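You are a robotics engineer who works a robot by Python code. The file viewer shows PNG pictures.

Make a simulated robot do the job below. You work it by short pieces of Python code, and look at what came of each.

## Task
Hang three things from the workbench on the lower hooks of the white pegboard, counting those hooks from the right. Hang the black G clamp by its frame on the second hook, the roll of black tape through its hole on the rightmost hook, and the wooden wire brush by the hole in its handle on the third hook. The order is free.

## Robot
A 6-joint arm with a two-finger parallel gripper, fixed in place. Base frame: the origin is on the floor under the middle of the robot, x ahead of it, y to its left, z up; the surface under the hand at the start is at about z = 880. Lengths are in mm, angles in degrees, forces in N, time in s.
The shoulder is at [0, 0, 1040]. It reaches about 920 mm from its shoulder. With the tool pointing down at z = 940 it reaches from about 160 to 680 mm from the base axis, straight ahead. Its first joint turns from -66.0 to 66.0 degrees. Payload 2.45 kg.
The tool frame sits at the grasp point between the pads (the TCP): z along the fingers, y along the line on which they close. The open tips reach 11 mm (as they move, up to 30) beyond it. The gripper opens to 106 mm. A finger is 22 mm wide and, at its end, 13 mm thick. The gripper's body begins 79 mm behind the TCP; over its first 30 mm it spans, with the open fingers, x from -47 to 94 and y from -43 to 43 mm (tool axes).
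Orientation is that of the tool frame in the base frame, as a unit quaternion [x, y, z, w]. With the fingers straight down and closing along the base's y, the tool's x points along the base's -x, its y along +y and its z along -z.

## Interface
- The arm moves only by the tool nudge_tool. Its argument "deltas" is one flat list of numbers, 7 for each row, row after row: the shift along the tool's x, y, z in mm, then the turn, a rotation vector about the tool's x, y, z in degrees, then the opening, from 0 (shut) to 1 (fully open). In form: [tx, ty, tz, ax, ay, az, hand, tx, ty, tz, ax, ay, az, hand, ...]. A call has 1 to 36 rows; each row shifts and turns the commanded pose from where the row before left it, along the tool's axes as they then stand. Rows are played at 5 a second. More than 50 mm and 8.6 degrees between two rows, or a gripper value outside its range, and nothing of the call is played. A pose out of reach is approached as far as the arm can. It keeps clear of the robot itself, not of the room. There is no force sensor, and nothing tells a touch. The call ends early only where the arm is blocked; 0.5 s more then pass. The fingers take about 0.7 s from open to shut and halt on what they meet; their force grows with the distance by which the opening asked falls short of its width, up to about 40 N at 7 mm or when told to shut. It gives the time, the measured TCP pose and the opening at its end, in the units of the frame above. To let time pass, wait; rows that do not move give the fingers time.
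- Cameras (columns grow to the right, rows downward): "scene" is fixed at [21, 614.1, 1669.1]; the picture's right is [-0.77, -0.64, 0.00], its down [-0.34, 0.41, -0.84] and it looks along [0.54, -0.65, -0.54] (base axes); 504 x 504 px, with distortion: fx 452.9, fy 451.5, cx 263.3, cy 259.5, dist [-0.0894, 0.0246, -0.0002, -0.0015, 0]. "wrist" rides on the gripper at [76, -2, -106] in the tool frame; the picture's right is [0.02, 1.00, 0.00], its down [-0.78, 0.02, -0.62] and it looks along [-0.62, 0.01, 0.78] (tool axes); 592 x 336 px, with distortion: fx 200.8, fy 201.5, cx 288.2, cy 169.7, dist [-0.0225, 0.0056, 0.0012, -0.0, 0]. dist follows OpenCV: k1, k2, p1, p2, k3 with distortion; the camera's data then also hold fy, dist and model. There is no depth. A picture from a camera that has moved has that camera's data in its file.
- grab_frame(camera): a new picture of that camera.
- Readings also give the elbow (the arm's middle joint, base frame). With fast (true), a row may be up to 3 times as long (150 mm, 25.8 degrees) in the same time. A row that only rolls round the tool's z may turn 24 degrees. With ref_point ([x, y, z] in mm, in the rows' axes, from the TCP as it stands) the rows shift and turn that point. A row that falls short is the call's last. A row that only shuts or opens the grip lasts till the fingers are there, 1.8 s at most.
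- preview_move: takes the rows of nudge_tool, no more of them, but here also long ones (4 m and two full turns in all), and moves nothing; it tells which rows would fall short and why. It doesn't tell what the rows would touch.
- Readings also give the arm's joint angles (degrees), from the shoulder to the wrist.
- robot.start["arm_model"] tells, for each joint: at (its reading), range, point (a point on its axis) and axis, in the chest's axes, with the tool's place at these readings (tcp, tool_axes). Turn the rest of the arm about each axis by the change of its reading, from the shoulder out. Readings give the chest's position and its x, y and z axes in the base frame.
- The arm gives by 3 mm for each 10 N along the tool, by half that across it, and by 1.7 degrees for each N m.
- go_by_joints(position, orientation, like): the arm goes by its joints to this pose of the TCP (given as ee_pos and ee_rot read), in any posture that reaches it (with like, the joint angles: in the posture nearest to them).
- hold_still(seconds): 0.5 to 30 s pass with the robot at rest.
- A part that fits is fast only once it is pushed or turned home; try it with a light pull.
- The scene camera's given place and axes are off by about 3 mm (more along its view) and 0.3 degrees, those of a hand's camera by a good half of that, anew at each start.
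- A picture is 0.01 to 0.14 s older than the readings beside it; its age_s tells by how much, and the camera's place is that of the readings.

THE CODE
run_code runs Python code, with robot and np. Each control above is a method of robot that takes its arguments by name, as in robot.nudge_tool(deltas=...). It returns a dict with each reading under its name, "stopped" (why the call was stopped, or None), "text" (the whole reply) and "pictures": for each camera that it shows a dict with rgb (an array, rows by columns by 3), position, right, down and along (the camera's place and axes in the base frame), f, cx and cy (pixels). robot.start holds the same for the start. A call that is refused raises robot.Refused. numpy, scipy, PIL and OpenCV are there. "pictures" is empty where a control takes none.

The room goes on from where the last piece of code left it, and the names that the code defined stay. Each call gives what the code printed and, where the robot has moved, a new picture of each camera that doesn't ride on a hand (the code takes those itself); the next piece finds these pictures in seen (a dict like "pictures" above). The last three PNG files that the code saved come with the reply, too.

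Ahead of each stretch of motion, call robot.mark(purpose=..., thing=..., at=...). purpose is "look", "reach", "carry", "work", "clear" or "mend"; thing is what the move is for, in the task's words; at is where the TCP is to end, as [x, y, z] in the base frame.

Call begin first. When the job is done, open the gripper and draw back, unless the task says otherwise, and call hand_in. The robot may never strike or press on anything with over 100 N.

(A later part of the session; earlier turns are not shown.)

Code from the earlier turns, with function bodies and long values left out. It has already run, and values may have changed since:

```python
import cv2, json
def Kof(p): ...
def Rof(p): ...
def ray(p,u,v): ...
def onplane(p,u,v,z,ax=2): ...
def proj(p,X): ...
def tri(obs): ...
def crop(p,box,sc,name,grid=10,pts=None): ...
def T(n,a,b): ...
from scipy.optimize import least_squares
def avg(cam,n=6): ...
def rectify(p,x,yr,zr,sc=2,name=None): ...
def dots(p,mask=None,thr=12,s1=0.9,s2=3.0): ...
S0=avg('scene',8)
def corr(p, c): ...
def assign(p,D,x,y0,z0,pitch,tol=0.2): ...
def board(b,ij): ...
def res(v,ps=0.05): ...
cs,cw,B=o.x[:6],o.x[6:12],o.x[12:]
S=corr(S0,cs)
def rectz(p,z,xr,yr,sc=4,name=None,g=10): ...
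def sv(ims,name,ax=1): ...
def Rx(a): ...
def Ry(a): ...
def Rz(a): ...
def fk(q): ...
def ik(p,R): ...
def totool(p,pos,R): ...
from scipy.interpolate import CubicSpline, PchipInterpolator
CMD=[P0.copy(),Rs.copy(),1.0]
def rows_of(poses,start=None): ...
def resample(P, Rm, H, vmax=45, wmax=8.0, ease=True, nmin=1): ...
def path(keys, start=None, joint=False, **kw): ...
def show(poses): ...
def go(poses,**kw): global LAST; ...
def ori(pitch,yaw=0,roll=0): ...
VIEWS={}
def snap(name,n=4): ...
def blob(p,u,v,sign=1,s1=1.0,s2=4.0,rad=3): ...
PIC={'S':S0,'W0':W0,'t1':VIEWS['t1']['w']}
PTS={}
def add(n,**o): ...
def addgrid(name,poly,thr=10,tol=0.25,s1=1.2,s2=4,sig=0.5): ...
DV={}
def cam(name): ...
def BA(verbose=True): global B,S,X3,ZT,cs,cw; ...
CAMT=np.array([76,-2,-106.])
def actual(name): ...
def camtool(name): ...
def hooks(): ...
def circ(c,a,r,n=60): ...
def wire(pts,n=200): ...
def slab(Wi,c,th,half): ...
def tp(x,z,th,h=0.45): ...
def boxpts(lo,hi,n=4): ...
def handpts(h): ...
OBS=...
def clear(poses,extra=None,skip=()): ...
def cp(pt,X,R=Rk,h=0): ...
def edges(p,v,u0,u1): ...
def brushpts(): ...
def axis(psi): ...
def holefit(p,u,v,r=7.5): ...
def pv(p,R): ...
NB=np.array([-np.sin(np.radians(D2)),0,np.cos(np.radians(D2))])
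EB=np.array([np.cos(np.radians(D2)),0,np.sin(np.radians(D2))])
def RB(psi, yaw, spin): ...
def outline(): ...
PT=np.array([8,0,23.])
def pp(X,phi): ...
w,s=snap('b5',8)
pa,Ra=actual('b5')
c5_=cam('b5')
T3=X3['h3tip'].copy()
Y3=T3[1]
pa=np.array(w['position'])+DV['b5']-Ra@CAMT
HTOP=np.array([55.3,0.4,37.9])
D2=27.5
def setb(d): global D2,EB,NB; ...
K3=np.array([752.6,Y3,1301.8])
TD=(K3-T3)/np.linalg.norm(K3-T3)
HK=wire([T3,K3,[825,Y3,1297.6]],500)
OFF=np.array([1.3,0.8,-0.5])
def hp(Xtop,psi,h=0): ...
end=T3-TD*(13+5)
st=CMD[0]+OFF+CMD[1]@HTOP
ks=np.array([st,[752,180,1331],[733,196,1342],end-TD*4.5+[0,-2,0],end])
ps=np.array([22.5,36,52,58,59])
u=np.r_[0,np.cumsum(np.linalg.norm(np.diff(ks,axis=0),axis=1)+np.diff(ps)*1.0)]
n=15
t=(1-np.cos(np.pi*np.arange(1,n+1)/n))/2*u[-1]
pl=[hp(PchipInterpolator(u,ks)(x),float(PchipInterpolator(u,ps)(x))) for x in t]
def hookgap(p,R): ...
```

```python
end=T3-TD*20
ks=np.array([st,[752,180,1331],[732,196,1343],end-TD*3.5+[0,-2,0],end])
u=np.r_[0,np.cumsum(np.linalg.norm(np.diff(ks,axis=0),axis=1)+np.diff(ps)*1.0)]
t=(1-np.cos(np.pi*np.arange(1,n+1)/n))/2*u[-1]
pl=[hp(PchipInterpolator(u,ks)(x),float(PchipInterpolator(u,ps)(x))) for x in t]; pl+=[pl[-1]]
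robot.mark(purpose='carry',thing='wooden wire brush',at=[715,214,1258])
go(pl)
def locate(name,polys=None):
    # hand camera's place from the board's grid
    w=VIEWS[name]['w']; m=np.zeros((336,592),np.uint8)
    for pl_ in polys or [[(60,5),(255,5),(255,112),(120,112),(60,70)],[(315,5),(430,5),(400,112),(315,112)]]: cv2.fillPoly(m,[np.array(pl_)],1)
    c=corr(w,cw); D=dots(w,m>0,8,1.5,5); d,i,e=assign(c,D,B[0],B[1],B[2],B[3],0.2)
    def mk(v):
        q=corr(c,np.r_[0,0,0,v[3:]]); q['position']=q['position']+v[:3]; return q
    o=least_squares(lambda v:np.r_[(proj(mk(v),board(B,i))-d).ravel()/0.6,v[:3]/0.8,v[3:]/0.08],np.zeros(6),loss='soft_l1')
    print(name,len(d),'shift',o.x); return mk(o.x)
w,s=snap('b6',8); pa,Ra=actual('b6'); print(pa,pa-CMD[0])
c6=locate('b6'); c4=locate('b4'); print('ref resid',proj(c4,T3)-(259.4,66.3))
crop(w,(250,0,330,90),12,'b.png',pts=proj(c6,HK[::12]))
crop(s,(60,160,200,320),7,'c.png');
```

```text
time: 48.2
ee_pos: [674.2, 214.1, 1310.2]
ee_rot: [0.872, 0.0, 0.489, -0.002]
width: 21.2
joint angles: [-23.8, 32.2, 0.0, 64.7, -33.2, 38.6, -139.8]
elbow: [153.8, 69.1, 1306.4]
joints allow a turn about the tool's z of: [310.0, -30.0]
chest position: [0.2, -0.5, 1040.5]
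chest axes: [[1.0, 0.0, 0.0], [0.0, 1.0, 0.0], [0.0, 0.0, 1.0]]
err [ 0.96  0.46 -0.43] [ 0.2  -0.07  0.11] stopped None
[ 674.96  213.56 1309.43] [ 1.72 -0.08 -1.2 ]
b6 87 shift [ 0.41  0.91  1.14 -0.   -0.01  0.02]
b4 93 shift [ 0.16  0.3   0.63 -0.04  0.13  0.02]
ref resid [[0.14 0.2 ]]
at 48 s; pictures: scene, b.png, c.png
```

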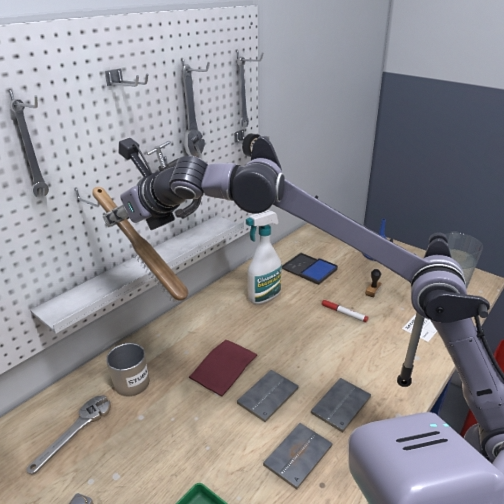

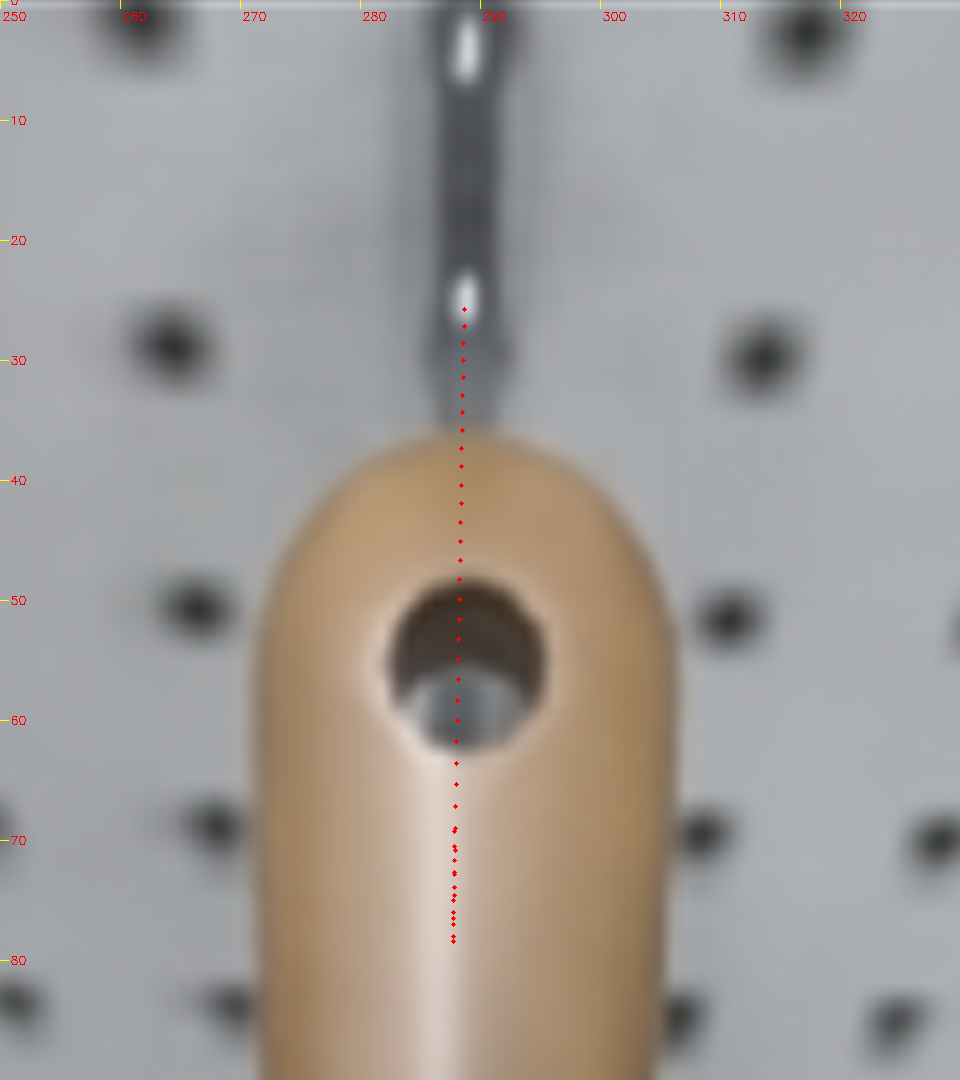

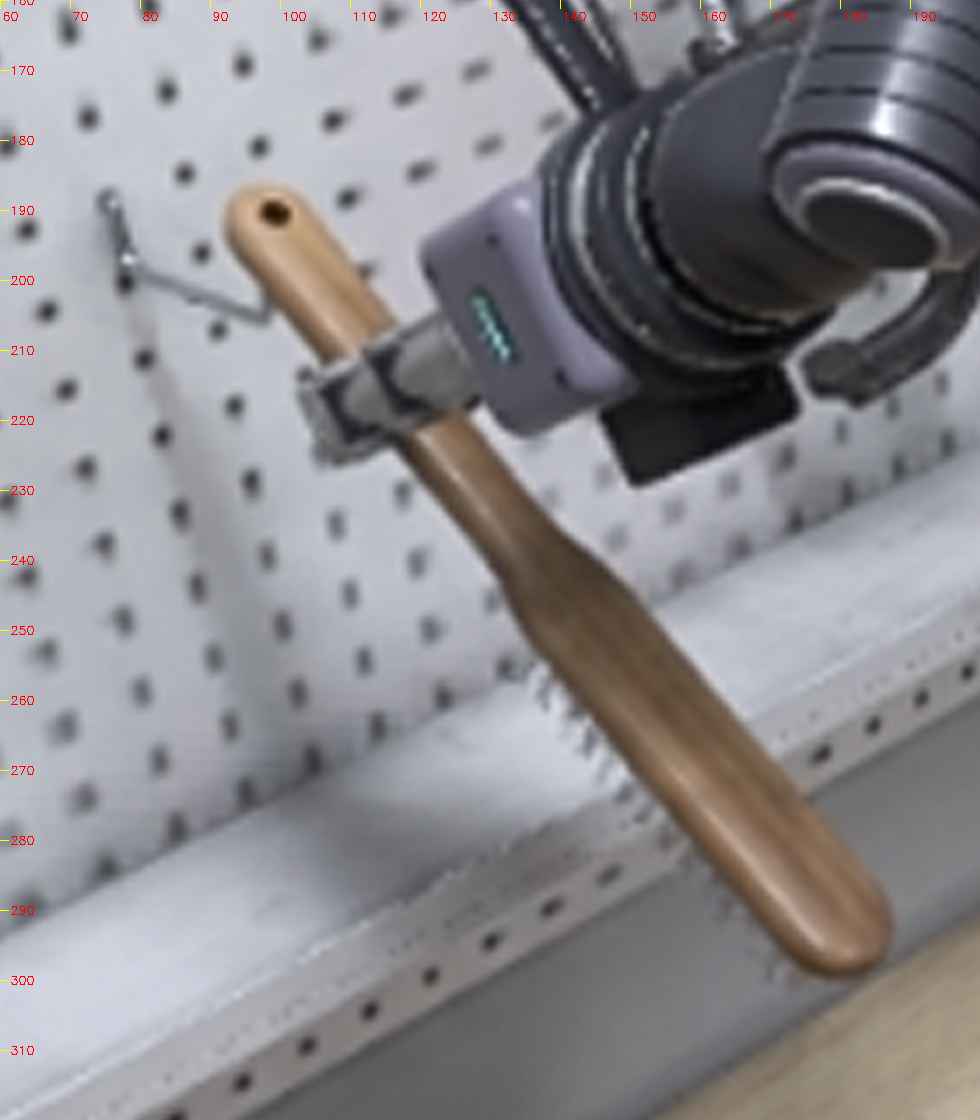

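```python
def holepose(c,Ra,uv,dist):
    o,d=ray(c,*uv); return o+d*dist
hs=blob(s,99.4,190.3,-1,rad=1)
X,r=tri([(c6,289.0,55.4),(S,*hs)]); print('tri',X,r,np.linalg.norm(X-c6['position']))
print('dist b5',np.linalg.norm(X3['hole3']-cam('b5')['position']))
def rel(c,Ra,uv,dist,d=None):
    d=D2 if d is None else d
    n=Ra@np.array([-np.sin(np.radians(d)),0,np.cos(np.radians(d))]); e=Ra@np.array([np.cos(np.radians(d)),0,np.sin(np.radians(d))]); sd=np.array([0,1,0.])
    Ht=holepose(c,Ra,uv,dist); print('hole top',Ht,'psi %.1f'%np.degrees(np.arctan2(-n[2],n[0])))
    for nm,P in(('tip',T3),('corner',K3)): print(' ',nm,'e %.2f y %.2f n %.2f'%((P-Ht)@e,(P-Ht)@sd,(P-Ht)@n))
    return Ht
for dist in (146,147,148): Ht=rel(c6,Ra,(289,55.4),dist)
print('planned',end)
```

```text
tri [ 737.12  213.51 1337.44] [0.2, 0.2] 146.7483438306675
dist b5 147.02886271724847
hole top [ 736.4   213.4  1337.75] psi 58.9
  tip e -2.72 y 0.64 n 19.79
  corner e -4.68 y 0.64 n 39.15
hole top [ 737.17  213.4  1337.11] psi 58.9
  tip e -3.04 y 0.64 n 18.85
  corner e -5.00 y 0.64 n 38.21
hole top [ 737.93  213.4  1336.46] psi 58.9
  tip e -3.36 y 0.64 n 17.90
  corner e -5.33 y 0.64 n 37.26
planned [ 735.75  214.04 1337.48]
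at 48 s; pictures: none, as the robot has not moved
```

```python
Ht=holepose(c6,Ra,(289,55.4),147); OFF=Ht-(CMD[0]+CMD[1]@HTOP); print(OFF)
def eax(psi): return np.array([np.sin(np.radians(psi)),0,np.cos(np.radians(psi))])
def ontip(a,psi=59,eo=0.65): return hp(T3+TD*a-eax(psi)*eo,psi)
pl=[ontip(-17,eo=0.3),ontip(-14.5),ontip(-12),ontip(-10),ontip(-9.5),ontip(-9.5)]
go(pl)
w,s=snap('b7',8); pa,Ra=actual('b7')
c7=locate('b7'); Ht=rel(c7,Ra,(289,55.4),147); print('OFF',Ht-(CMD[0]+CMD[1]@HTOP))
crop(w,(265,25,315,80),18,'b.png',pts=proj(c7,HK[:110:12]))
crop(s,(70,170,140,240),12,'c.png');
```

```text
[ 2.72  0.16 -0.87]
time: 49.5
ee_pos: [677.9, 215.2, 1297.8]
ee_rot: [0.872, 0.0, 0.489, -0.002]
width: 21.2
joint angles: [-23.9, 31.7, 0.0, 67.3, -33.3, 38.5, -139.8]
elbow: [149.8, 68.3, 1307.0]
joints allow a turn about the tool's z of: [310.0, -30.0]
chest position: [0.2, -0.5, 1040.5]
chest axes: [[1.0, 0.0, 0.0], [0.0, 1.0, 0.0], [0.0, 0.0, 1.0]]
err [ 2.16  0.92 -3.38] [ 0.2  -0.07  0.11] stopped None
b7 81 shift [ 0.35  1.06  0.4  -0.01  0.02  0.01]
hole top [ 739.28  214.86 1327.28] psi 58.9
  tip e 0.22 y -0.82 n 9.33
  corner e -1.74 y -0.82 n 28.70
OFF [ 2.33  0.98 -1.25]
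at 50 s; pictures: scene, b.png, c.png
```

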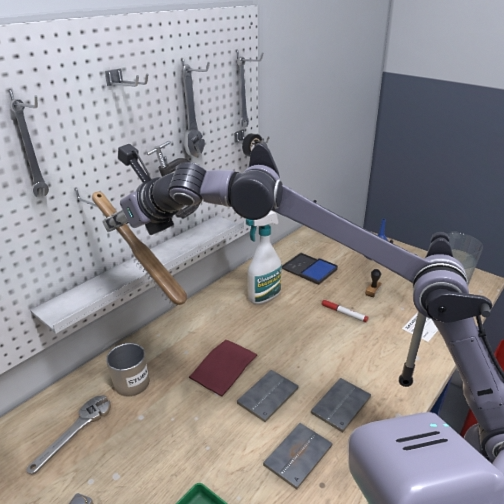

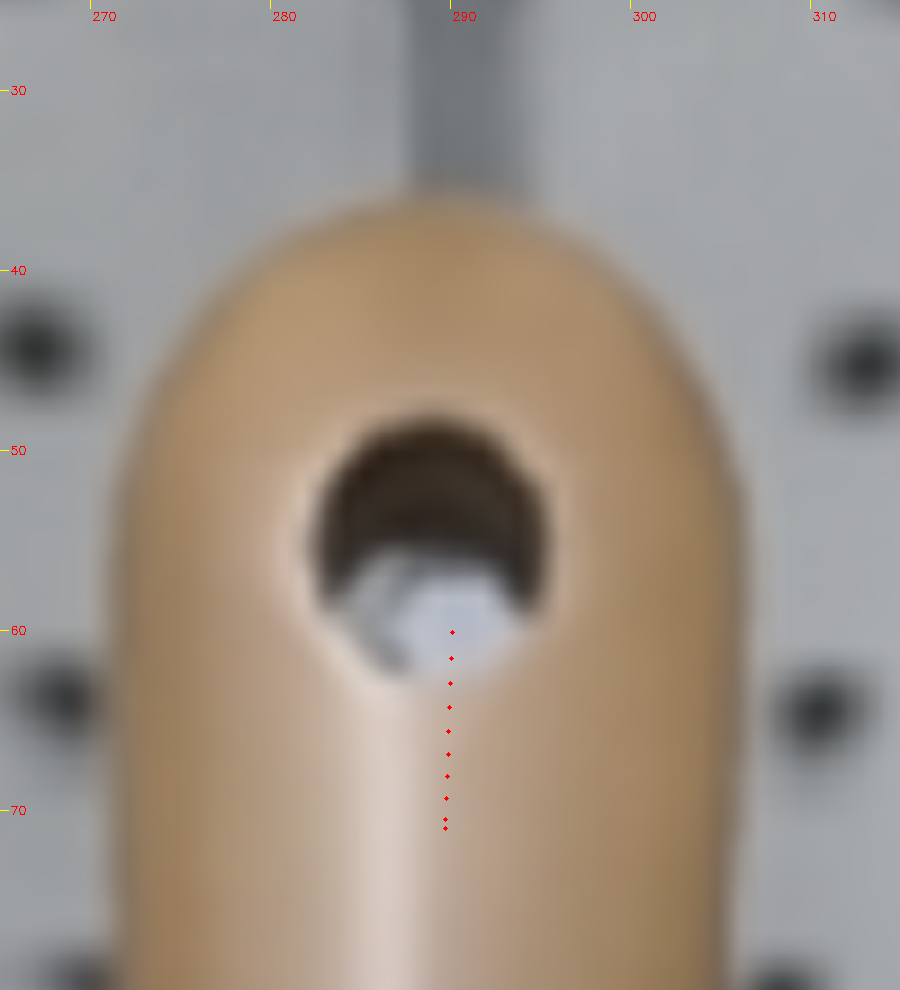

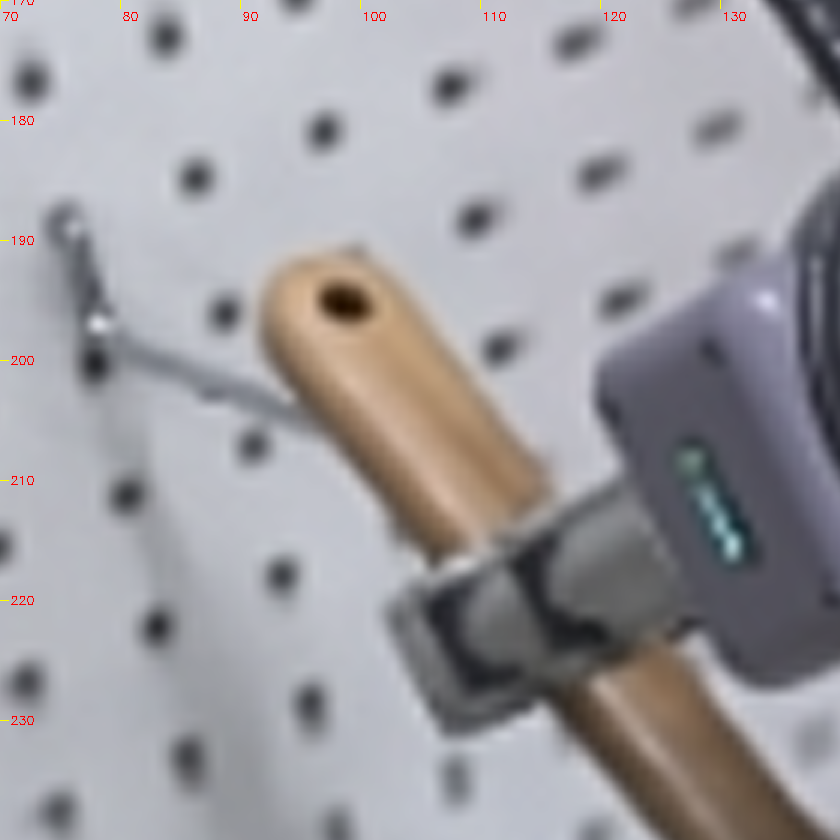

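```python
TH=13.0; RH=4.25; RW=2.25
W2=wire([T3,K3,[790,Y3,1299.7]],600)[:,[0,2]]
def gap(c,psi):
    n=axis(psi)[[0,2]];e=eax(psi)[[0,2]]; q=W2-c; a=q@n; b=q@e
    out=[]
    for sg in(1,-1):
        da=np.abs(a)-TH/2; db=RH-sg*b
        d=np.where(da>0,np.hypot(da,np.maximum(db,0)),db); out.append(d.min()-RW)
    return out
PATH=[]
for sarc in np.arange(2,32,1.5):
    L1=np.linalg.norm(K3-T3); P=(T3+TD*sarc if sarc<L1 else K3+np.array([0.998,0,-0.057])*(sarc-L1))[[0,2]]
    best=None
    for psi in np.arange(18.5,59.1,0.5):
        for eo in np.arange(-3,3,0.1):
            c=P+eax(psi)[[0,2]]*eo; g_=min(gap(c,psi))
            if best is None or g_>best[0]: best=(g_,psi,c,eo)
    PATH.append((sarc,*best)); print(sarc,'gap %.2f psi %.1f'%best[:2],best[2],'eo %.1f'%best[3])
```

```text
2.0 gap 1.53 psi 59.0 [ 744.97 1317.49] eo -0.2
3.5 gap 1.45 psi 59.0 [ 745.61 1316.13] eo -0.2
5.0 gap 1.40 psi 59.0 [ 746.34 1314.83] eo -0.1
6.5 gap 1.33 psi 59.0 [ 747.06 1313.52] eo 0.0
8.0 gap 1.33 psi 59.0 [ 747.71 1312.16] eo 0.0
9.5 gap 1.33 psi 59.0 [ 748.35 1310.81] eo 0.0
11.0 gap 1.33 psi 59.0 [ 748.99 1309.45] eo 0.0
12.5 gap 1.09 psi 57.0 [ 749.63 1308.1 ] eo 0.0
14.0 gap 0.59 psi 52.0 [ 750.43 1306.86] eo 0.2
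15.5 gap 0.23 psi 46.5 [ 751.27 1305.73] eo 0.5
17.0 gap 0.01 psi 41.5 [ 752.21 1304.78] eo 1.0
18.5 gap -0.14 psi 37.0 [ 753.21 1304.03] eo 1.7
20.0 gap -0.15 psi 32.0 [ 754.14 1303.38] eo 1.9
21.5 gap -0.04 psi 28.0 [ 755.2  1302.74] eo 1.2
23.0 gap 0.14 psi 22.5 [ 756.4  1302.25] eo 0.7
24.5 gap 0.38 psi 18.5 [ 757.72 1301.8 ] eo 0.3
26.0 gap 0.19 psi 18.5 [ 759.16 1301.52] eo 0.1
27.5 gap 0.13 psi 18.5 [ 760.62 1301.34] eo 0.0
29.0 gap 0.13 psi 18.5 [ 762.12 1301.26] eo 0.0
30.5 gap 0.13 psi 18.5 [ 763.62 1301.17] eo 0.0
at 50 s; pictures: none, as the robot has not moved
```

```python
OFF=np.array([2.3,0.8,-1.25])
pl=[ontip(-7),ontip(-4),ontip(-1),ontip(2),ontip(4),ontip(4.5),ontip(4.5)]
go(pl)
w,s=snap('b8',8); pa,Ra=actual('b8')
c8=locate('b8'); Ht=rel(c8,Ra,(289,55.1),147); print('OFF',Ht-(CMD[0]+CMD[1]@HTOP))
crop(w,(265,20,315,75),18,'b.png',pts=proj(c8,HK[:110:12]))
crop(s,(70,170,200,320),7,'c.png');
```

```text
time: 51.0
ee_pos: [682.3, 214.9, 1287.0]
ee_rot: [0.872, 0.0, 0.489, -0.001]
width: 21.2
joint angles: [-23.6, 31.9, 0.0, 69.6, -32.9, 38.4, -140.2]
elbow: [152.0, 66.8, 1303.9]
joints allow a turn about the tool's z of: [310.0, -30.0]
chest position: [0.2, -0.5, 1040.5]
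chest axes: [[1.0, 0.0, 0.0], [0.0, 1.0, 0.0], [0.0, 0.0, 1.0]]
err [ 0.16  1.26 -1.9 ] [ 0.1  -0.07  0.06] stopped None
b8 83 shift [ 0.11  0.39 -0.33 -0.03  0.08 -0.  ]
hole top [ 745.52  214.15 1315.75] psi 58.9
  tip e 0.83 y -0.11 n -3.76
  corner e -1.13 y -0.11 n 15.60
OFF [ 2.17  0.91 -0.5 ]
at 51 s; pictures: scene, b.png, c.png
```

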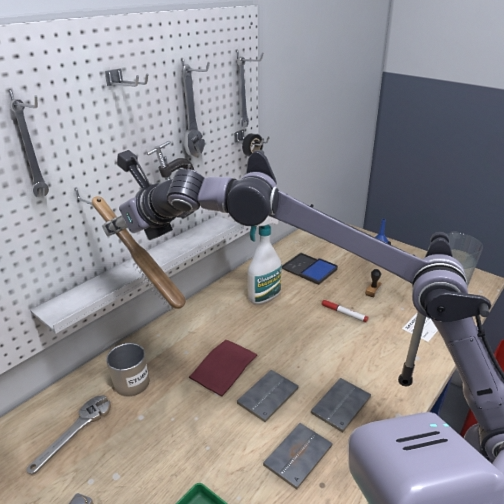

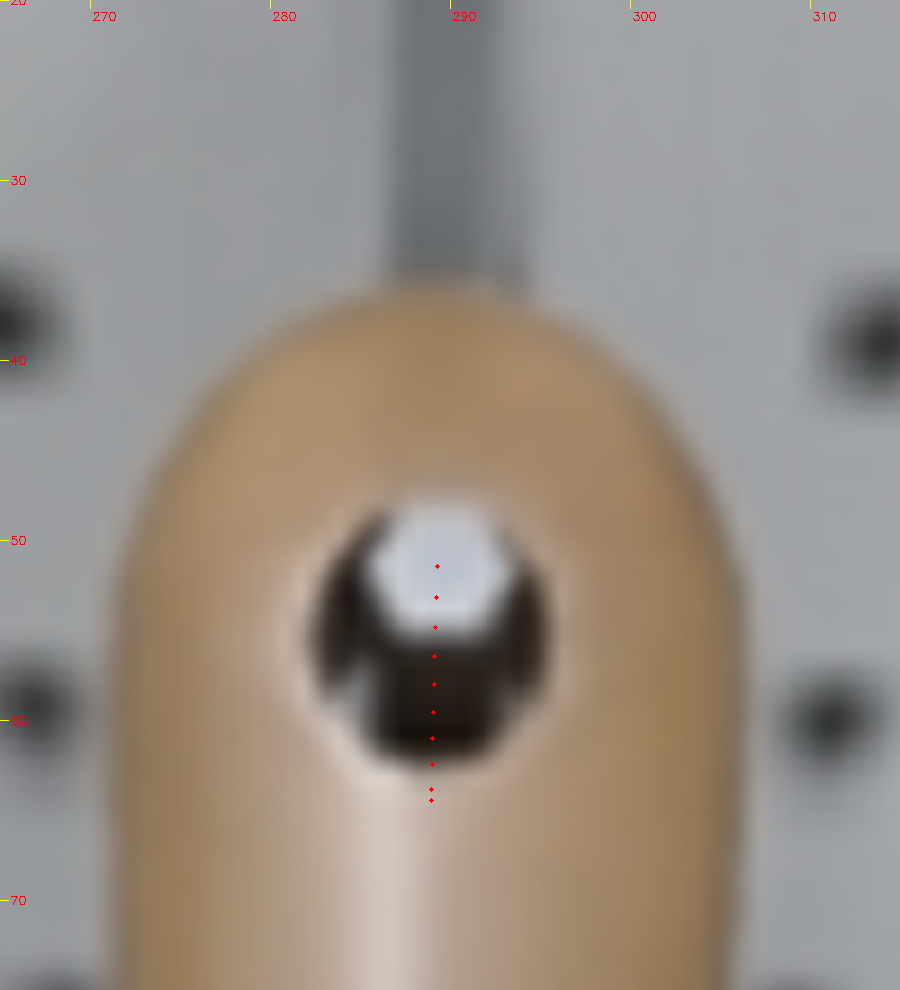

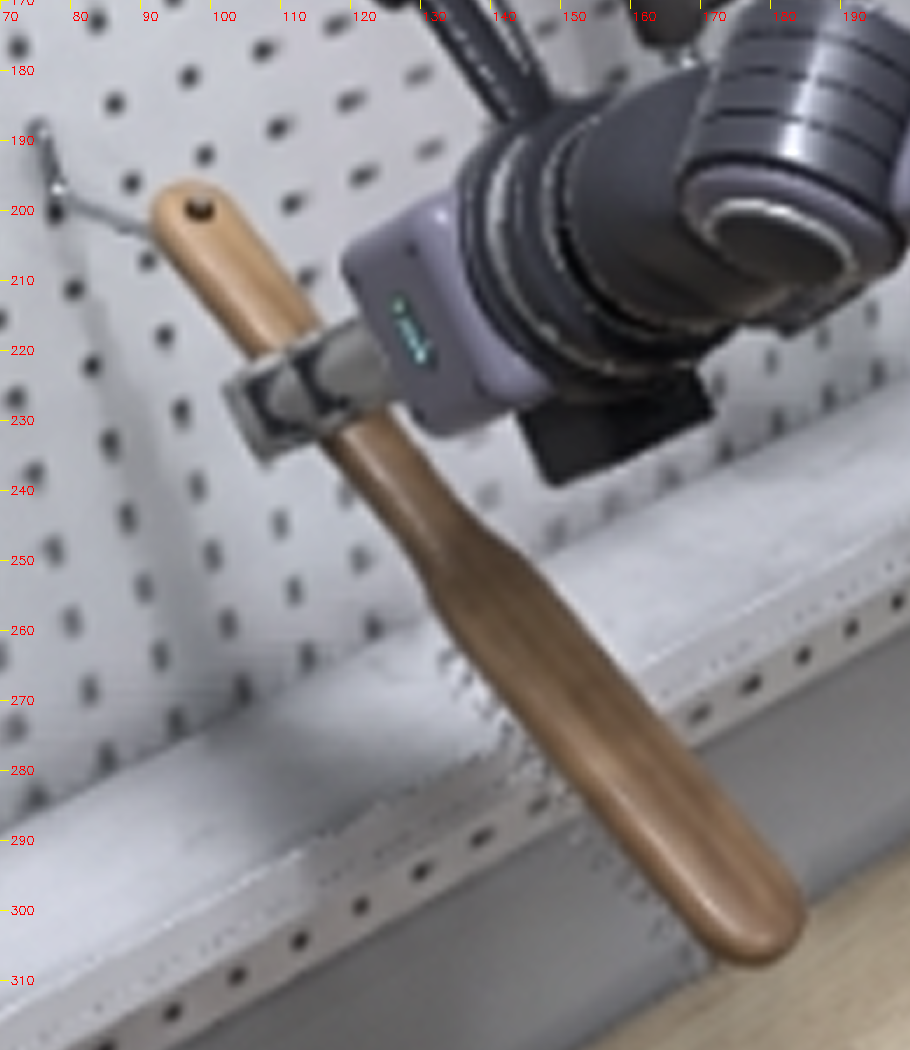

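```python
PP=np.array([[p[2],*p[3]] for p in PATH if 11<=p[0]<=24.6]); print(PP)
def onbend(psi,bias=0.0,adv=0.0,h=0):
    cx=np.interp(-psi,-PP[1:,0],PP[1:,1]); cz=np.interp(-psi,-PP[1:,0],PP[1:,2])
    return hp(np.array([cx,Y3,cz])-axis(psi)*(TH/2-adv)+eax(psi)*bias,psi,h)
OFF=np.array([1.9,0.9,-0.7])
pl=[onbend(58,adv=-1),onbend(56.5),onbend(54),onbend(51),onbend(48),onbend(45),onbend(42.5),onbend(41.5),onbend(41.5)]
go(pl)
w,s=snap('b9',8); pa,Ra=actual('b9')
c9=locate('b9',[[(60,5),(255,5),(255,122),(120,130),(60,100)],[(315,5),(430,5),(400,130),(315,122)]]); Ht=rel(c9,Ra,(289,55.1),147); print('OFF',Ht-(CMD[0]+CMD[1]@HTOP))
crop(w,(265,20,315,75),18,'b.png',pts=proj(c9,HK[:110:12]))
crop(s,(70,170,200,320),7,'c.png',pts=proj(S,outline()@Ra.T+pa));
```

```text
[[  59.    748.99 1309.45]
 [  57.    749.63 1308.1 ]
 [  52.    750.43 1306.86]
 [  46.5   751.27 1305.73]
 [  41.5   752.21 1304.78]
 [  37.    753.21 1304.03]
 [  32.    754.14 1303.38]
 [  28.    755.2  1302.74]
 [  22.5   756.4  1302.25]
 [  18.5   757.72 1301.8 ]]
time: 52.9
ee_pos: [697.4, 214.6, 1263.9]
ee_rot: [0.788, 0.0, 0.615, 0.001]
width: 21.2
joint angles: [-24.2, 25.7, 0.0, 90.4, -58.5, 27.8, -118.6]
elbow: [124.0, 55.6, 1319.9]
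joints allow a turn about the tool's z of: [290.0, -50.0]
chest position: [0.3, -0.5, 1040.5]
chest axes: [[1.0, 0.0, -0.0001], [0.0, 1.0, 0.0], [0.0001, 0.0, 1.0]]
err [ 2.11  1.06 -1.39] [-0.09  0.06 -0.07] stopped None
b9 68 shift [-0.28  0.71  0.35 -0.04  0.13  0.03]
hole top [ 747.76  213.94 1309.03] psi 41.6
  tip e 5.45 y 0.10 n -9.47
  corner e -2.20 y 0.10 n 8.42
OFF [ 2.32  0.8  -0.75]
at 53 s; pictures: scene, b.png, c.png
```

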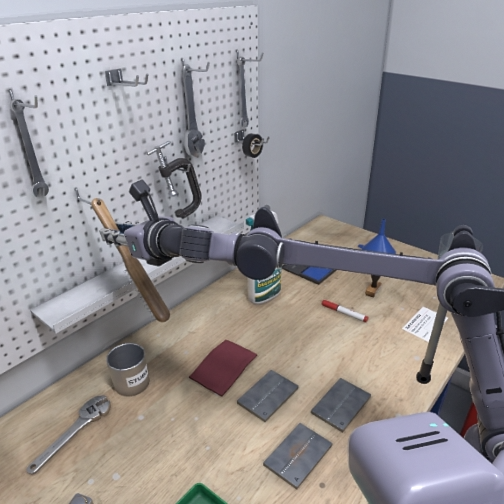

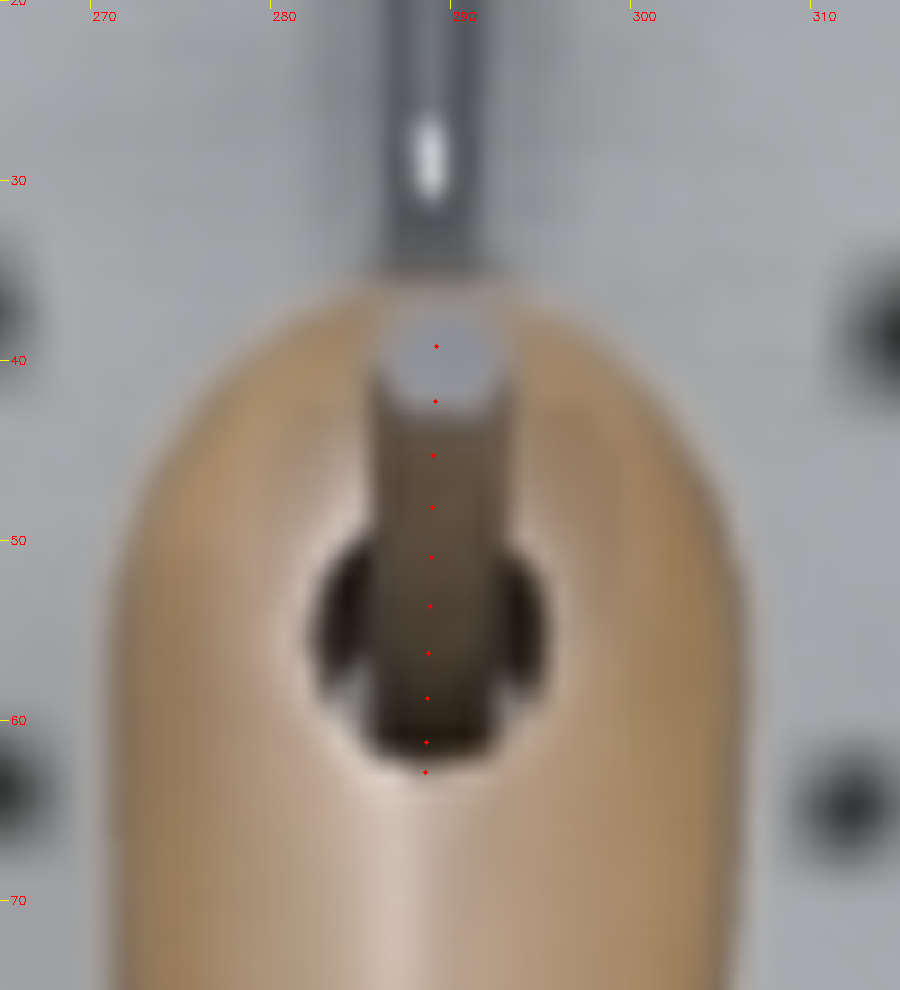

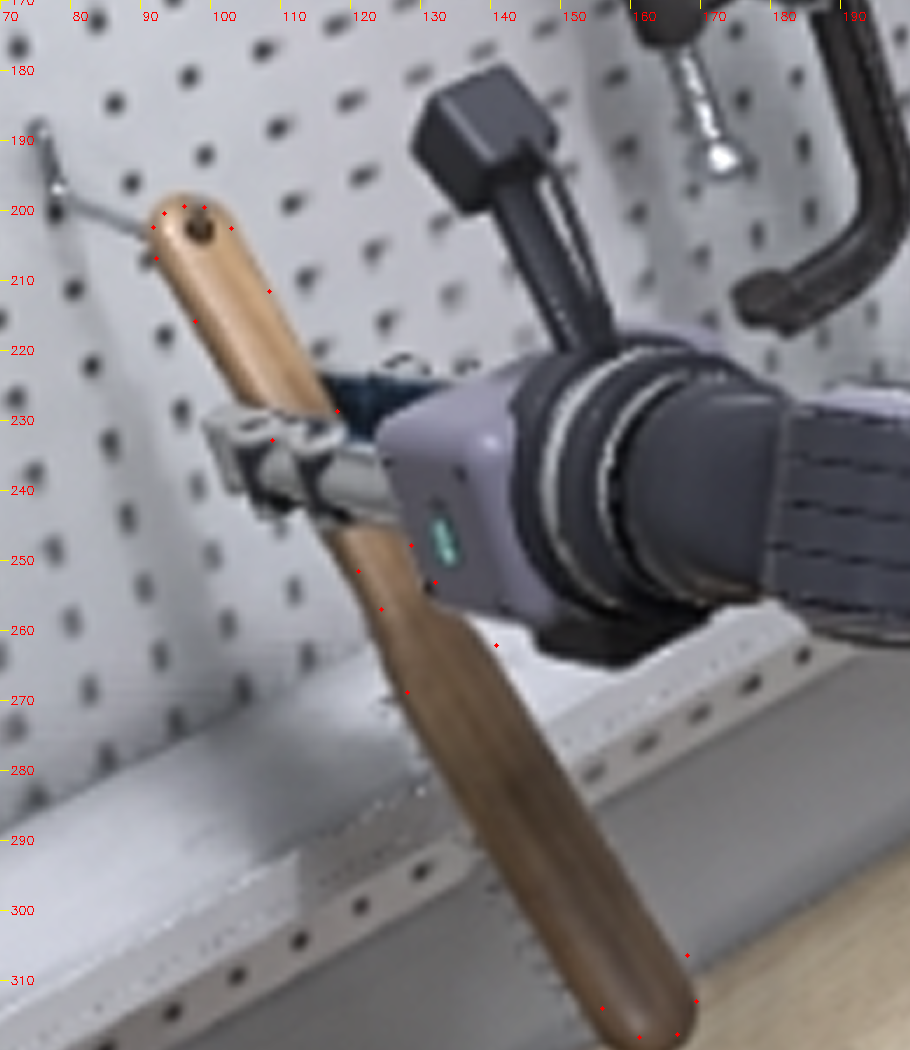

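```python
OFF=np.array([2.1,0.8,-0.7])
pl=[onbend(a) for a in (40,37.5,35,32.5,30,27.5,25,22.5,20.5,19.3,19.3)]
go(pl)
w,s=snap('b10',8); pa,Ra=actual('b10')
c10=locate('b10',[[(60,5),(255,5),(255,122),(200,150),(60,150)],[(315,5),(430,5),(400,150),(350,150),(315,122)]]); Ht=rel(c10,Ra,(289,55.1),147); print('OFF',Ht-(CMD[0]+CMD[1]@HTOP))
crop(w,(260,10,320,80),15,'b.png',pts=proj(c10,HK[:110:12]))
crop(s,(60,175,190,340),6.5,'c.png',pts=proj(S,outline()@Ra.T+pa));
```

```text
time: 55.3
ee_pos: [721.6, 214.4, 1244.7]
ee_rot: [0.656, 0.001, 0.755, 0.0]
width: 21.2
joint angles: [-23.3, 32.6, 0.0, 108.5, -109.9, 24.5, -71.8]
elbow: [155.6, 68.3, 1304.7]
joints allow a turn about the tool's z of: [240.0, -100.0]
chest position: [0.2, -0.5, 1040.5]
chest axes: [[1.0, 0.0, 0.0], [0.0, 1.0, 0.0], [0.0, 0.0, 1.0]]
err [2.   0.76 0.11] [-0.09  0.17  0.08] stopped None
b10 65 shift [-0.31  1.41  0.08  0.01  0.25  0.1 ]
hole top [ 750.35  214.58 1304.06] psi 19.5
  tip e 12.44 y -0.54 n -10.83
  corner e -1.38 y -0.54 n 2.87
OFF [ 1.13  1.34 -0.68]
at 55 s; pictures: scene, b.png, c.png
```

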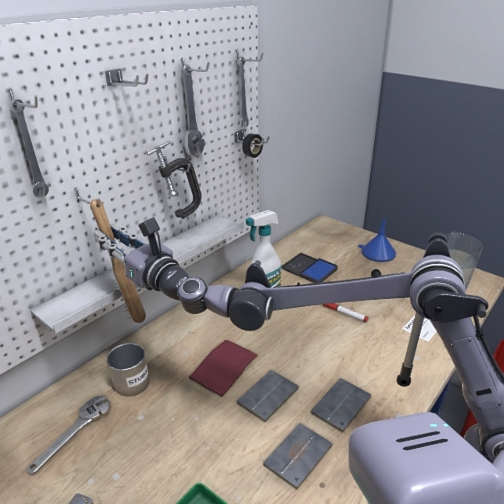

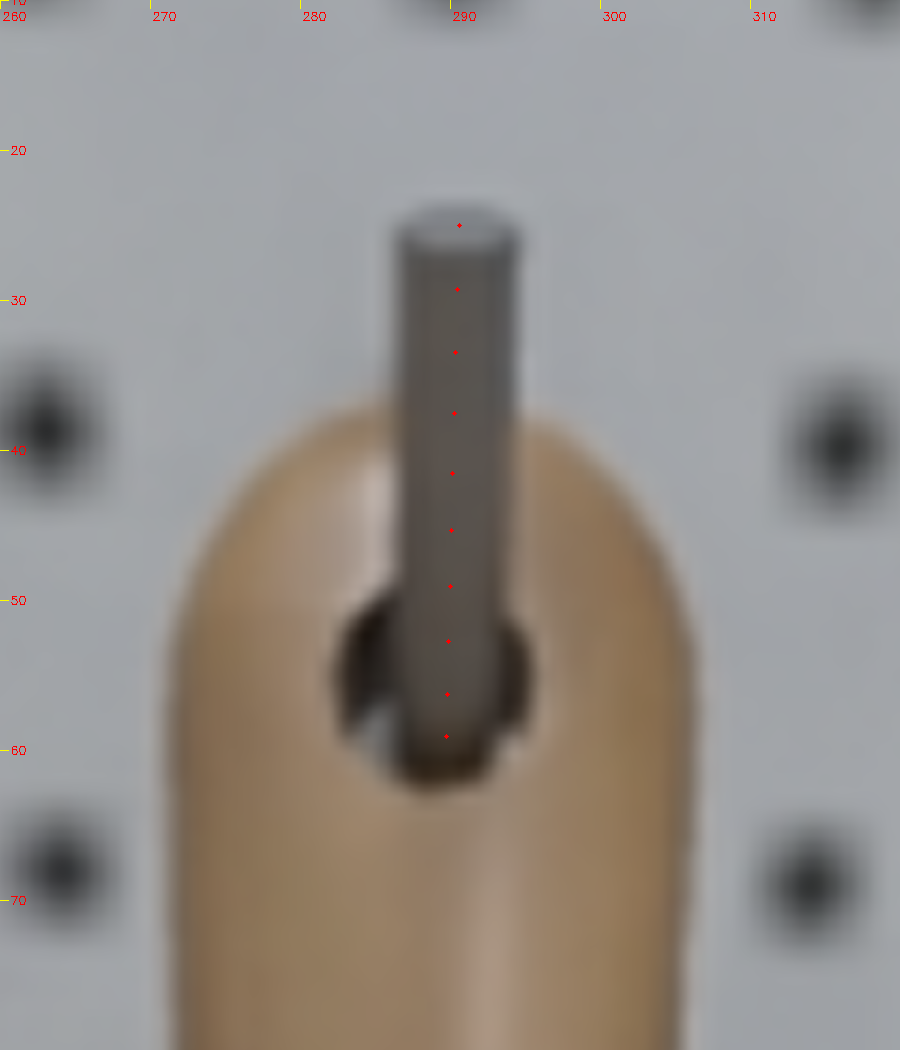

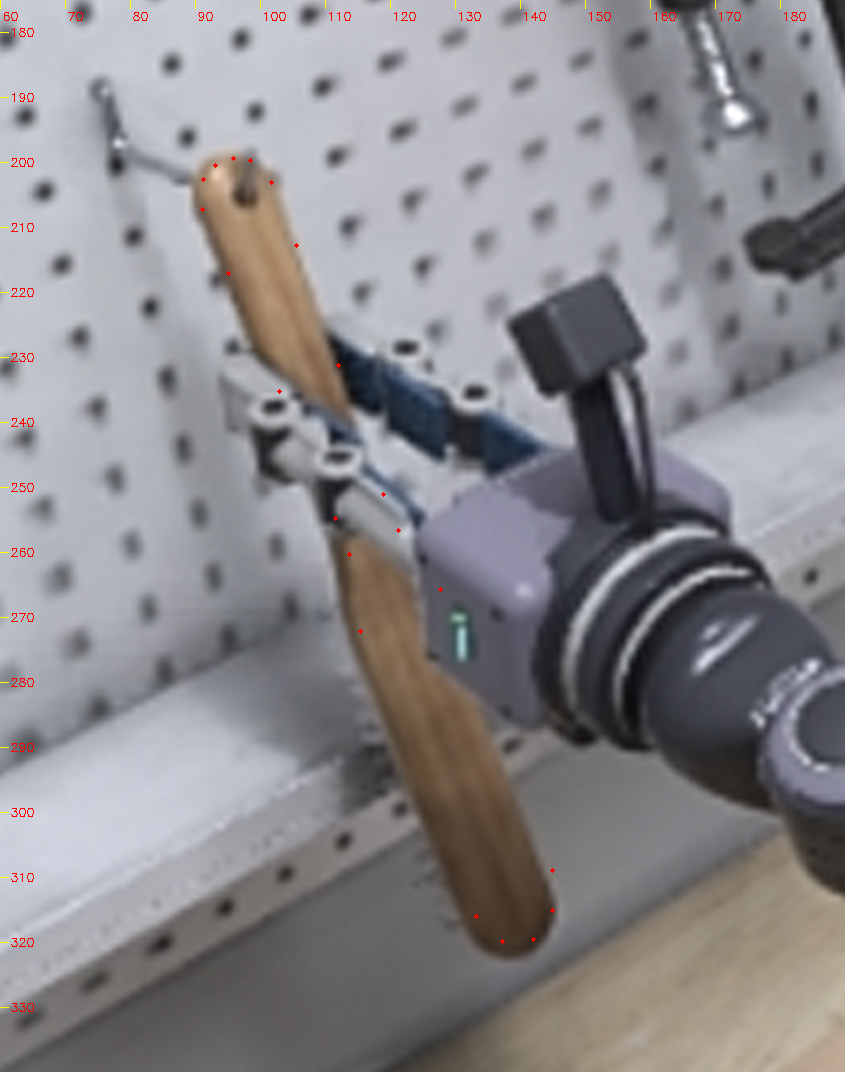

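```python
robot.mark(purpose='clear',thing='wooden wire brush',at=[590,213,1265])
p,R,h=CMD; p=p.copy()
pl=[(p,R,0.22),(p,R,0.3),(p,R,0.42),(p+[-6,0,0.5],R,0.5),(p+[-28,0,3],R,0.6),(p+[-65,0,9],ori(-5,0,-180),0.75),(p+[-102,0,15],ori(-2,0,-180),0.9),(p+[-123,0,19],ori(0,0,-180),1.0),(p+[-130,0,20],ori(1,0,-180),1.0)]
print(robot.preview_move(deltas=rows_of(pl).ravel().tolist())['text'])
go(pl)
w,s=snap('e1',6)
crop(w,(0,0,592,336),2.4,'a.png',grid=50)
crop(w,(255,10,325,130),9,'b.png')
crop(s,(50,100,300,340),5,'c.png',grid=50);
```

```text
every row is in reach
time: 57.9
ee_pos: [590.7, 215.0, 1262.8]
ee_rot: [0.713, 0.003, 0.701, 0.001]
width: 105.9
joint angles: [-30.5, 8.5, 0.0, 106.7, -88.2, 30.2, -91.9]
elbow: [40.5, 21.1, 1348.1]
joints allow a turn about the tool's z of: [260.0, -80.0]
chest position: [0.2, -0.5, 1040.5]
chest axes: [[1.0, 0.0, 0.0], [0.0, 1.0, 0.0], [0.0, 0.0, 1.0]]
err [ 1.1   1.36 -1.79] [-0.32 -0.03  0.16] stopped None
at 58 s; pictures: scene, a.png, b.png, c.png
```

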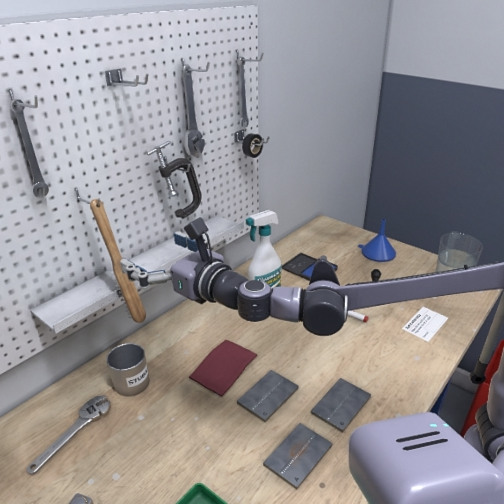

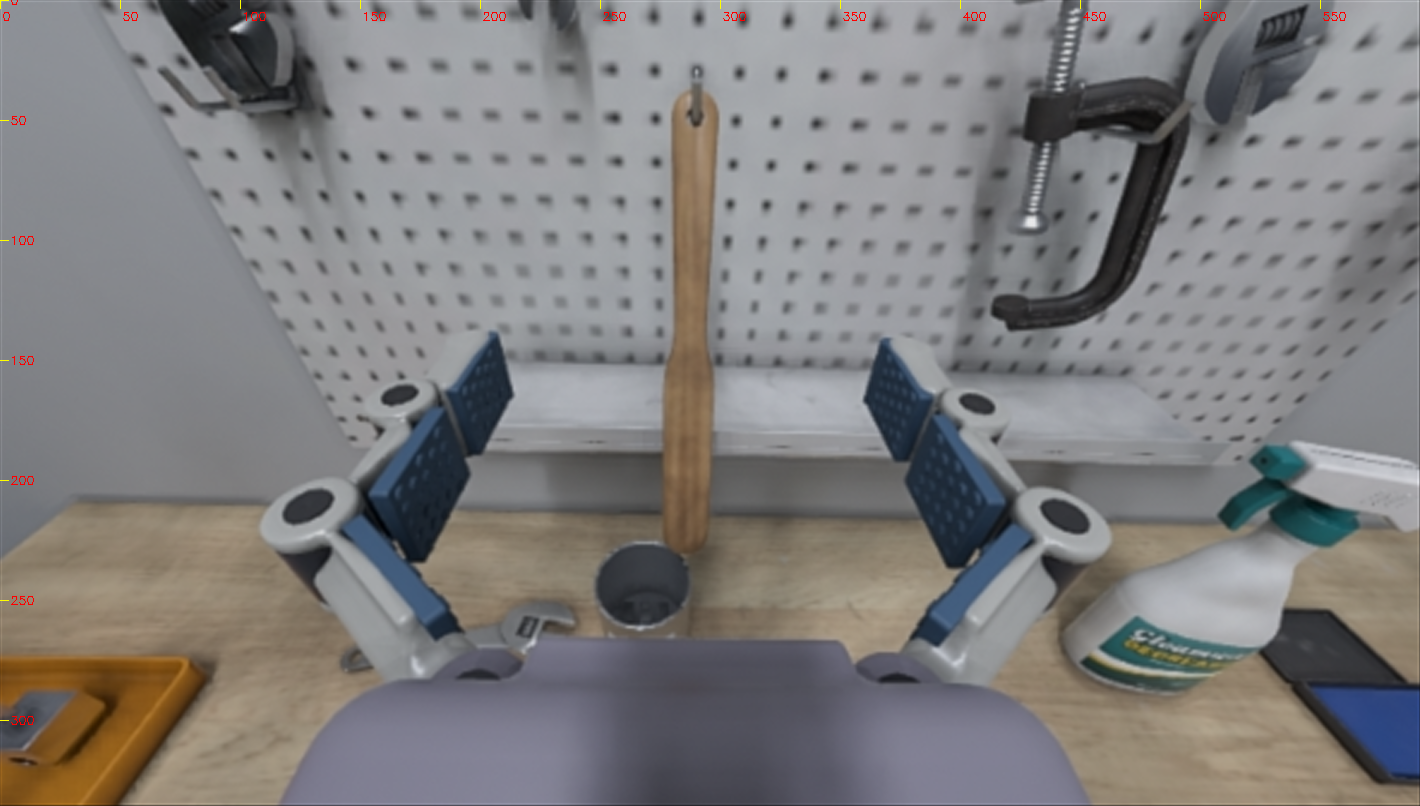

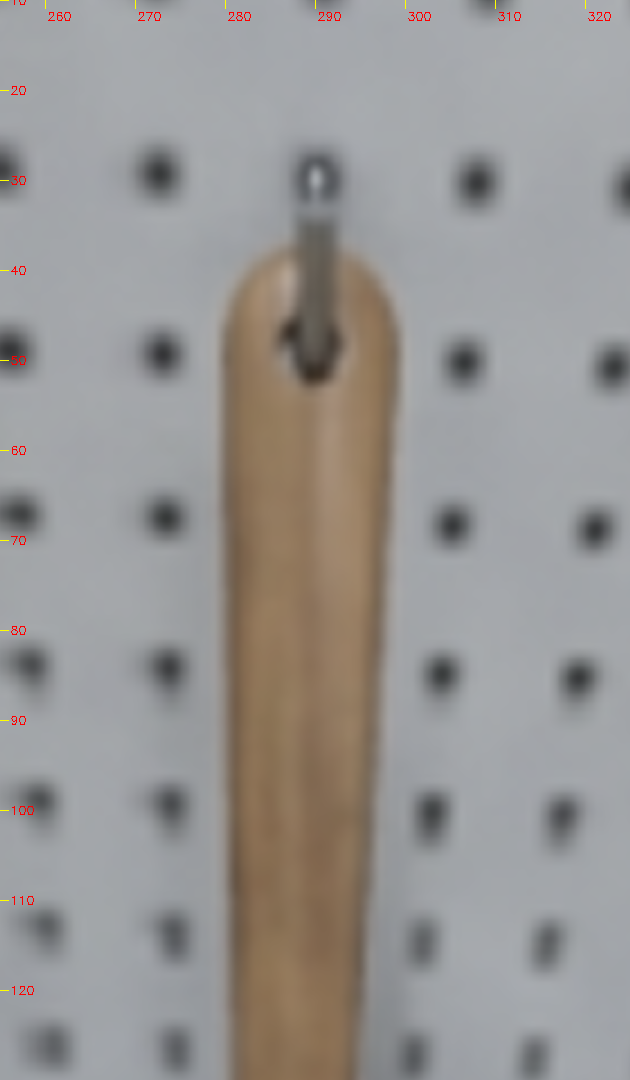

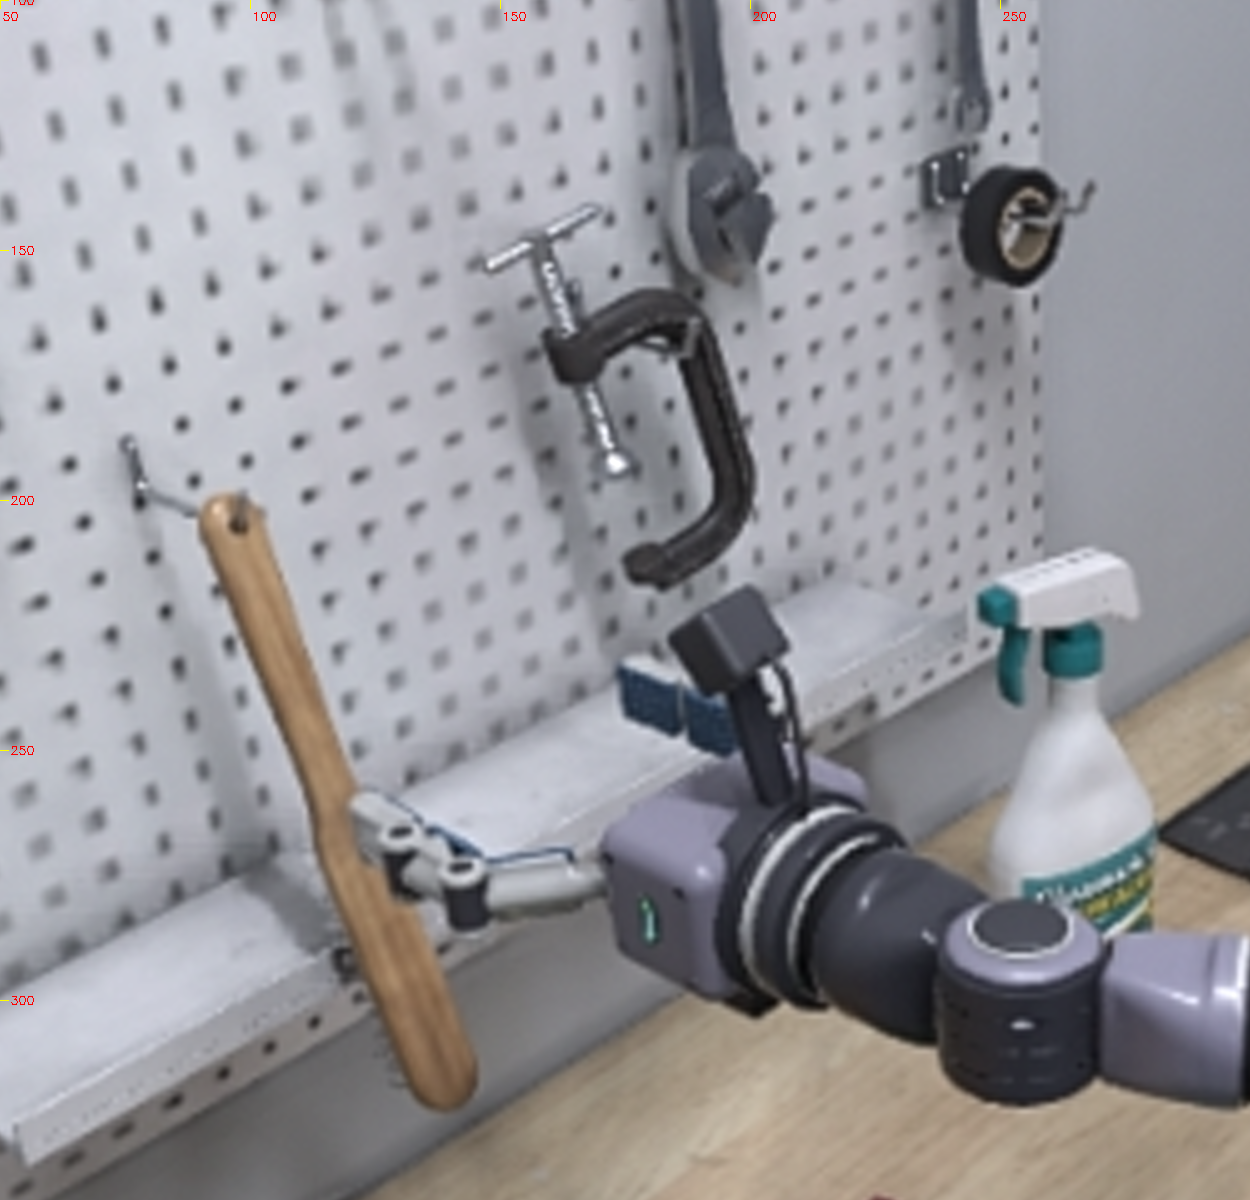

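```python
o=robot.hold_still(seconds=2); s2=avg('scene',4); w2=avg('wrist',4)
d1=np.abs(s2['rgb'].astype(int)-s['rgb']).max(2); d0=np.abs(s2['rgb'].astype(int)-S0['rgb']).max(2)
print('changed px in 2 s',(d1>35).sum())
sv([S0['rgb'],s2['rgb'],np.repeat(np.clip(d0*3,0,255).astype(np.uint8)[...,None],3,2)],'a.png')
```

```text
changed px in 2 s 87
at 60 s; pictures: scene, a.png
```

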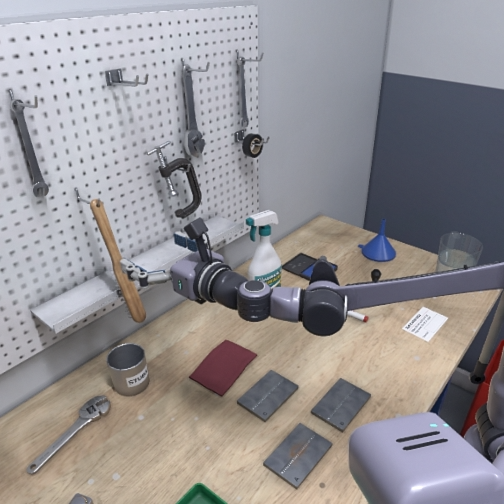

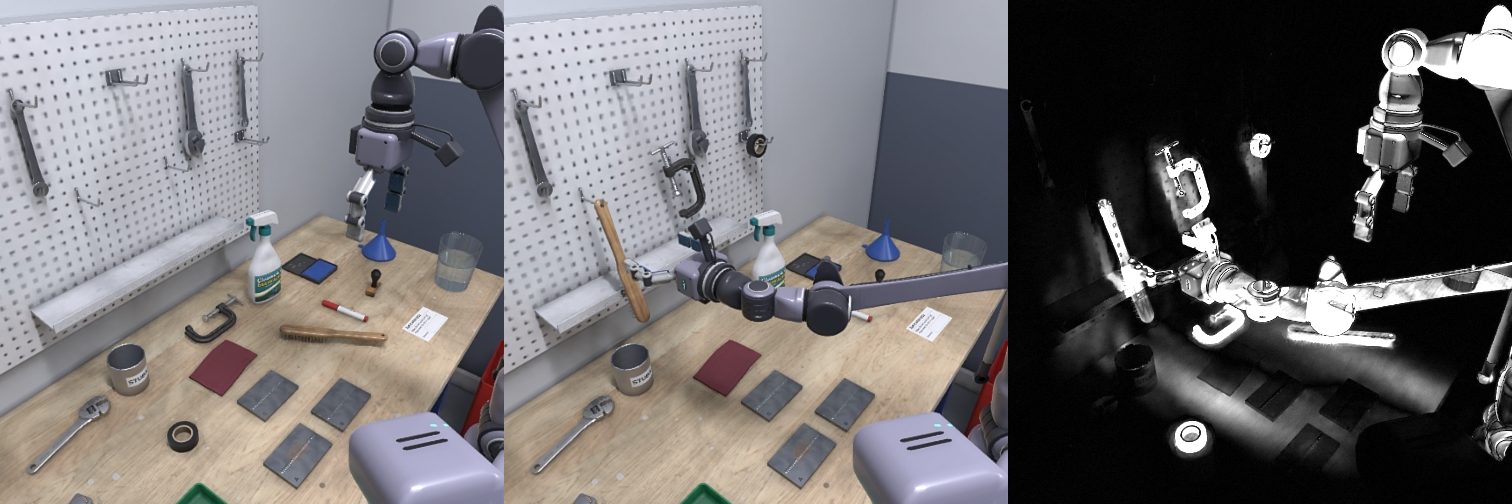

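```python
for nm,(x0,y0,x1,y1) in dict(tape=(238,128,272,160),clamp=(143,138,203,216),brush_top=(85,195,118,255),brush_end=(122,295,150,325)).items(): print(nm,(d1[y0:y1,x0:x1]>35).sum(),d1[y0:y1,x0:x1].max())
v,u=np.nonzero(d1>35); print(u.min(),u.max(),v.min(),v.max())
```

```text
tape 0 3
clamp 0 3
brush_top 0 4
brush_end 0 3
133 479 226 381
at 60 s; pictures: none, as the robot has not moved
```

Request:
hand_in()

```text
Handed in.
```

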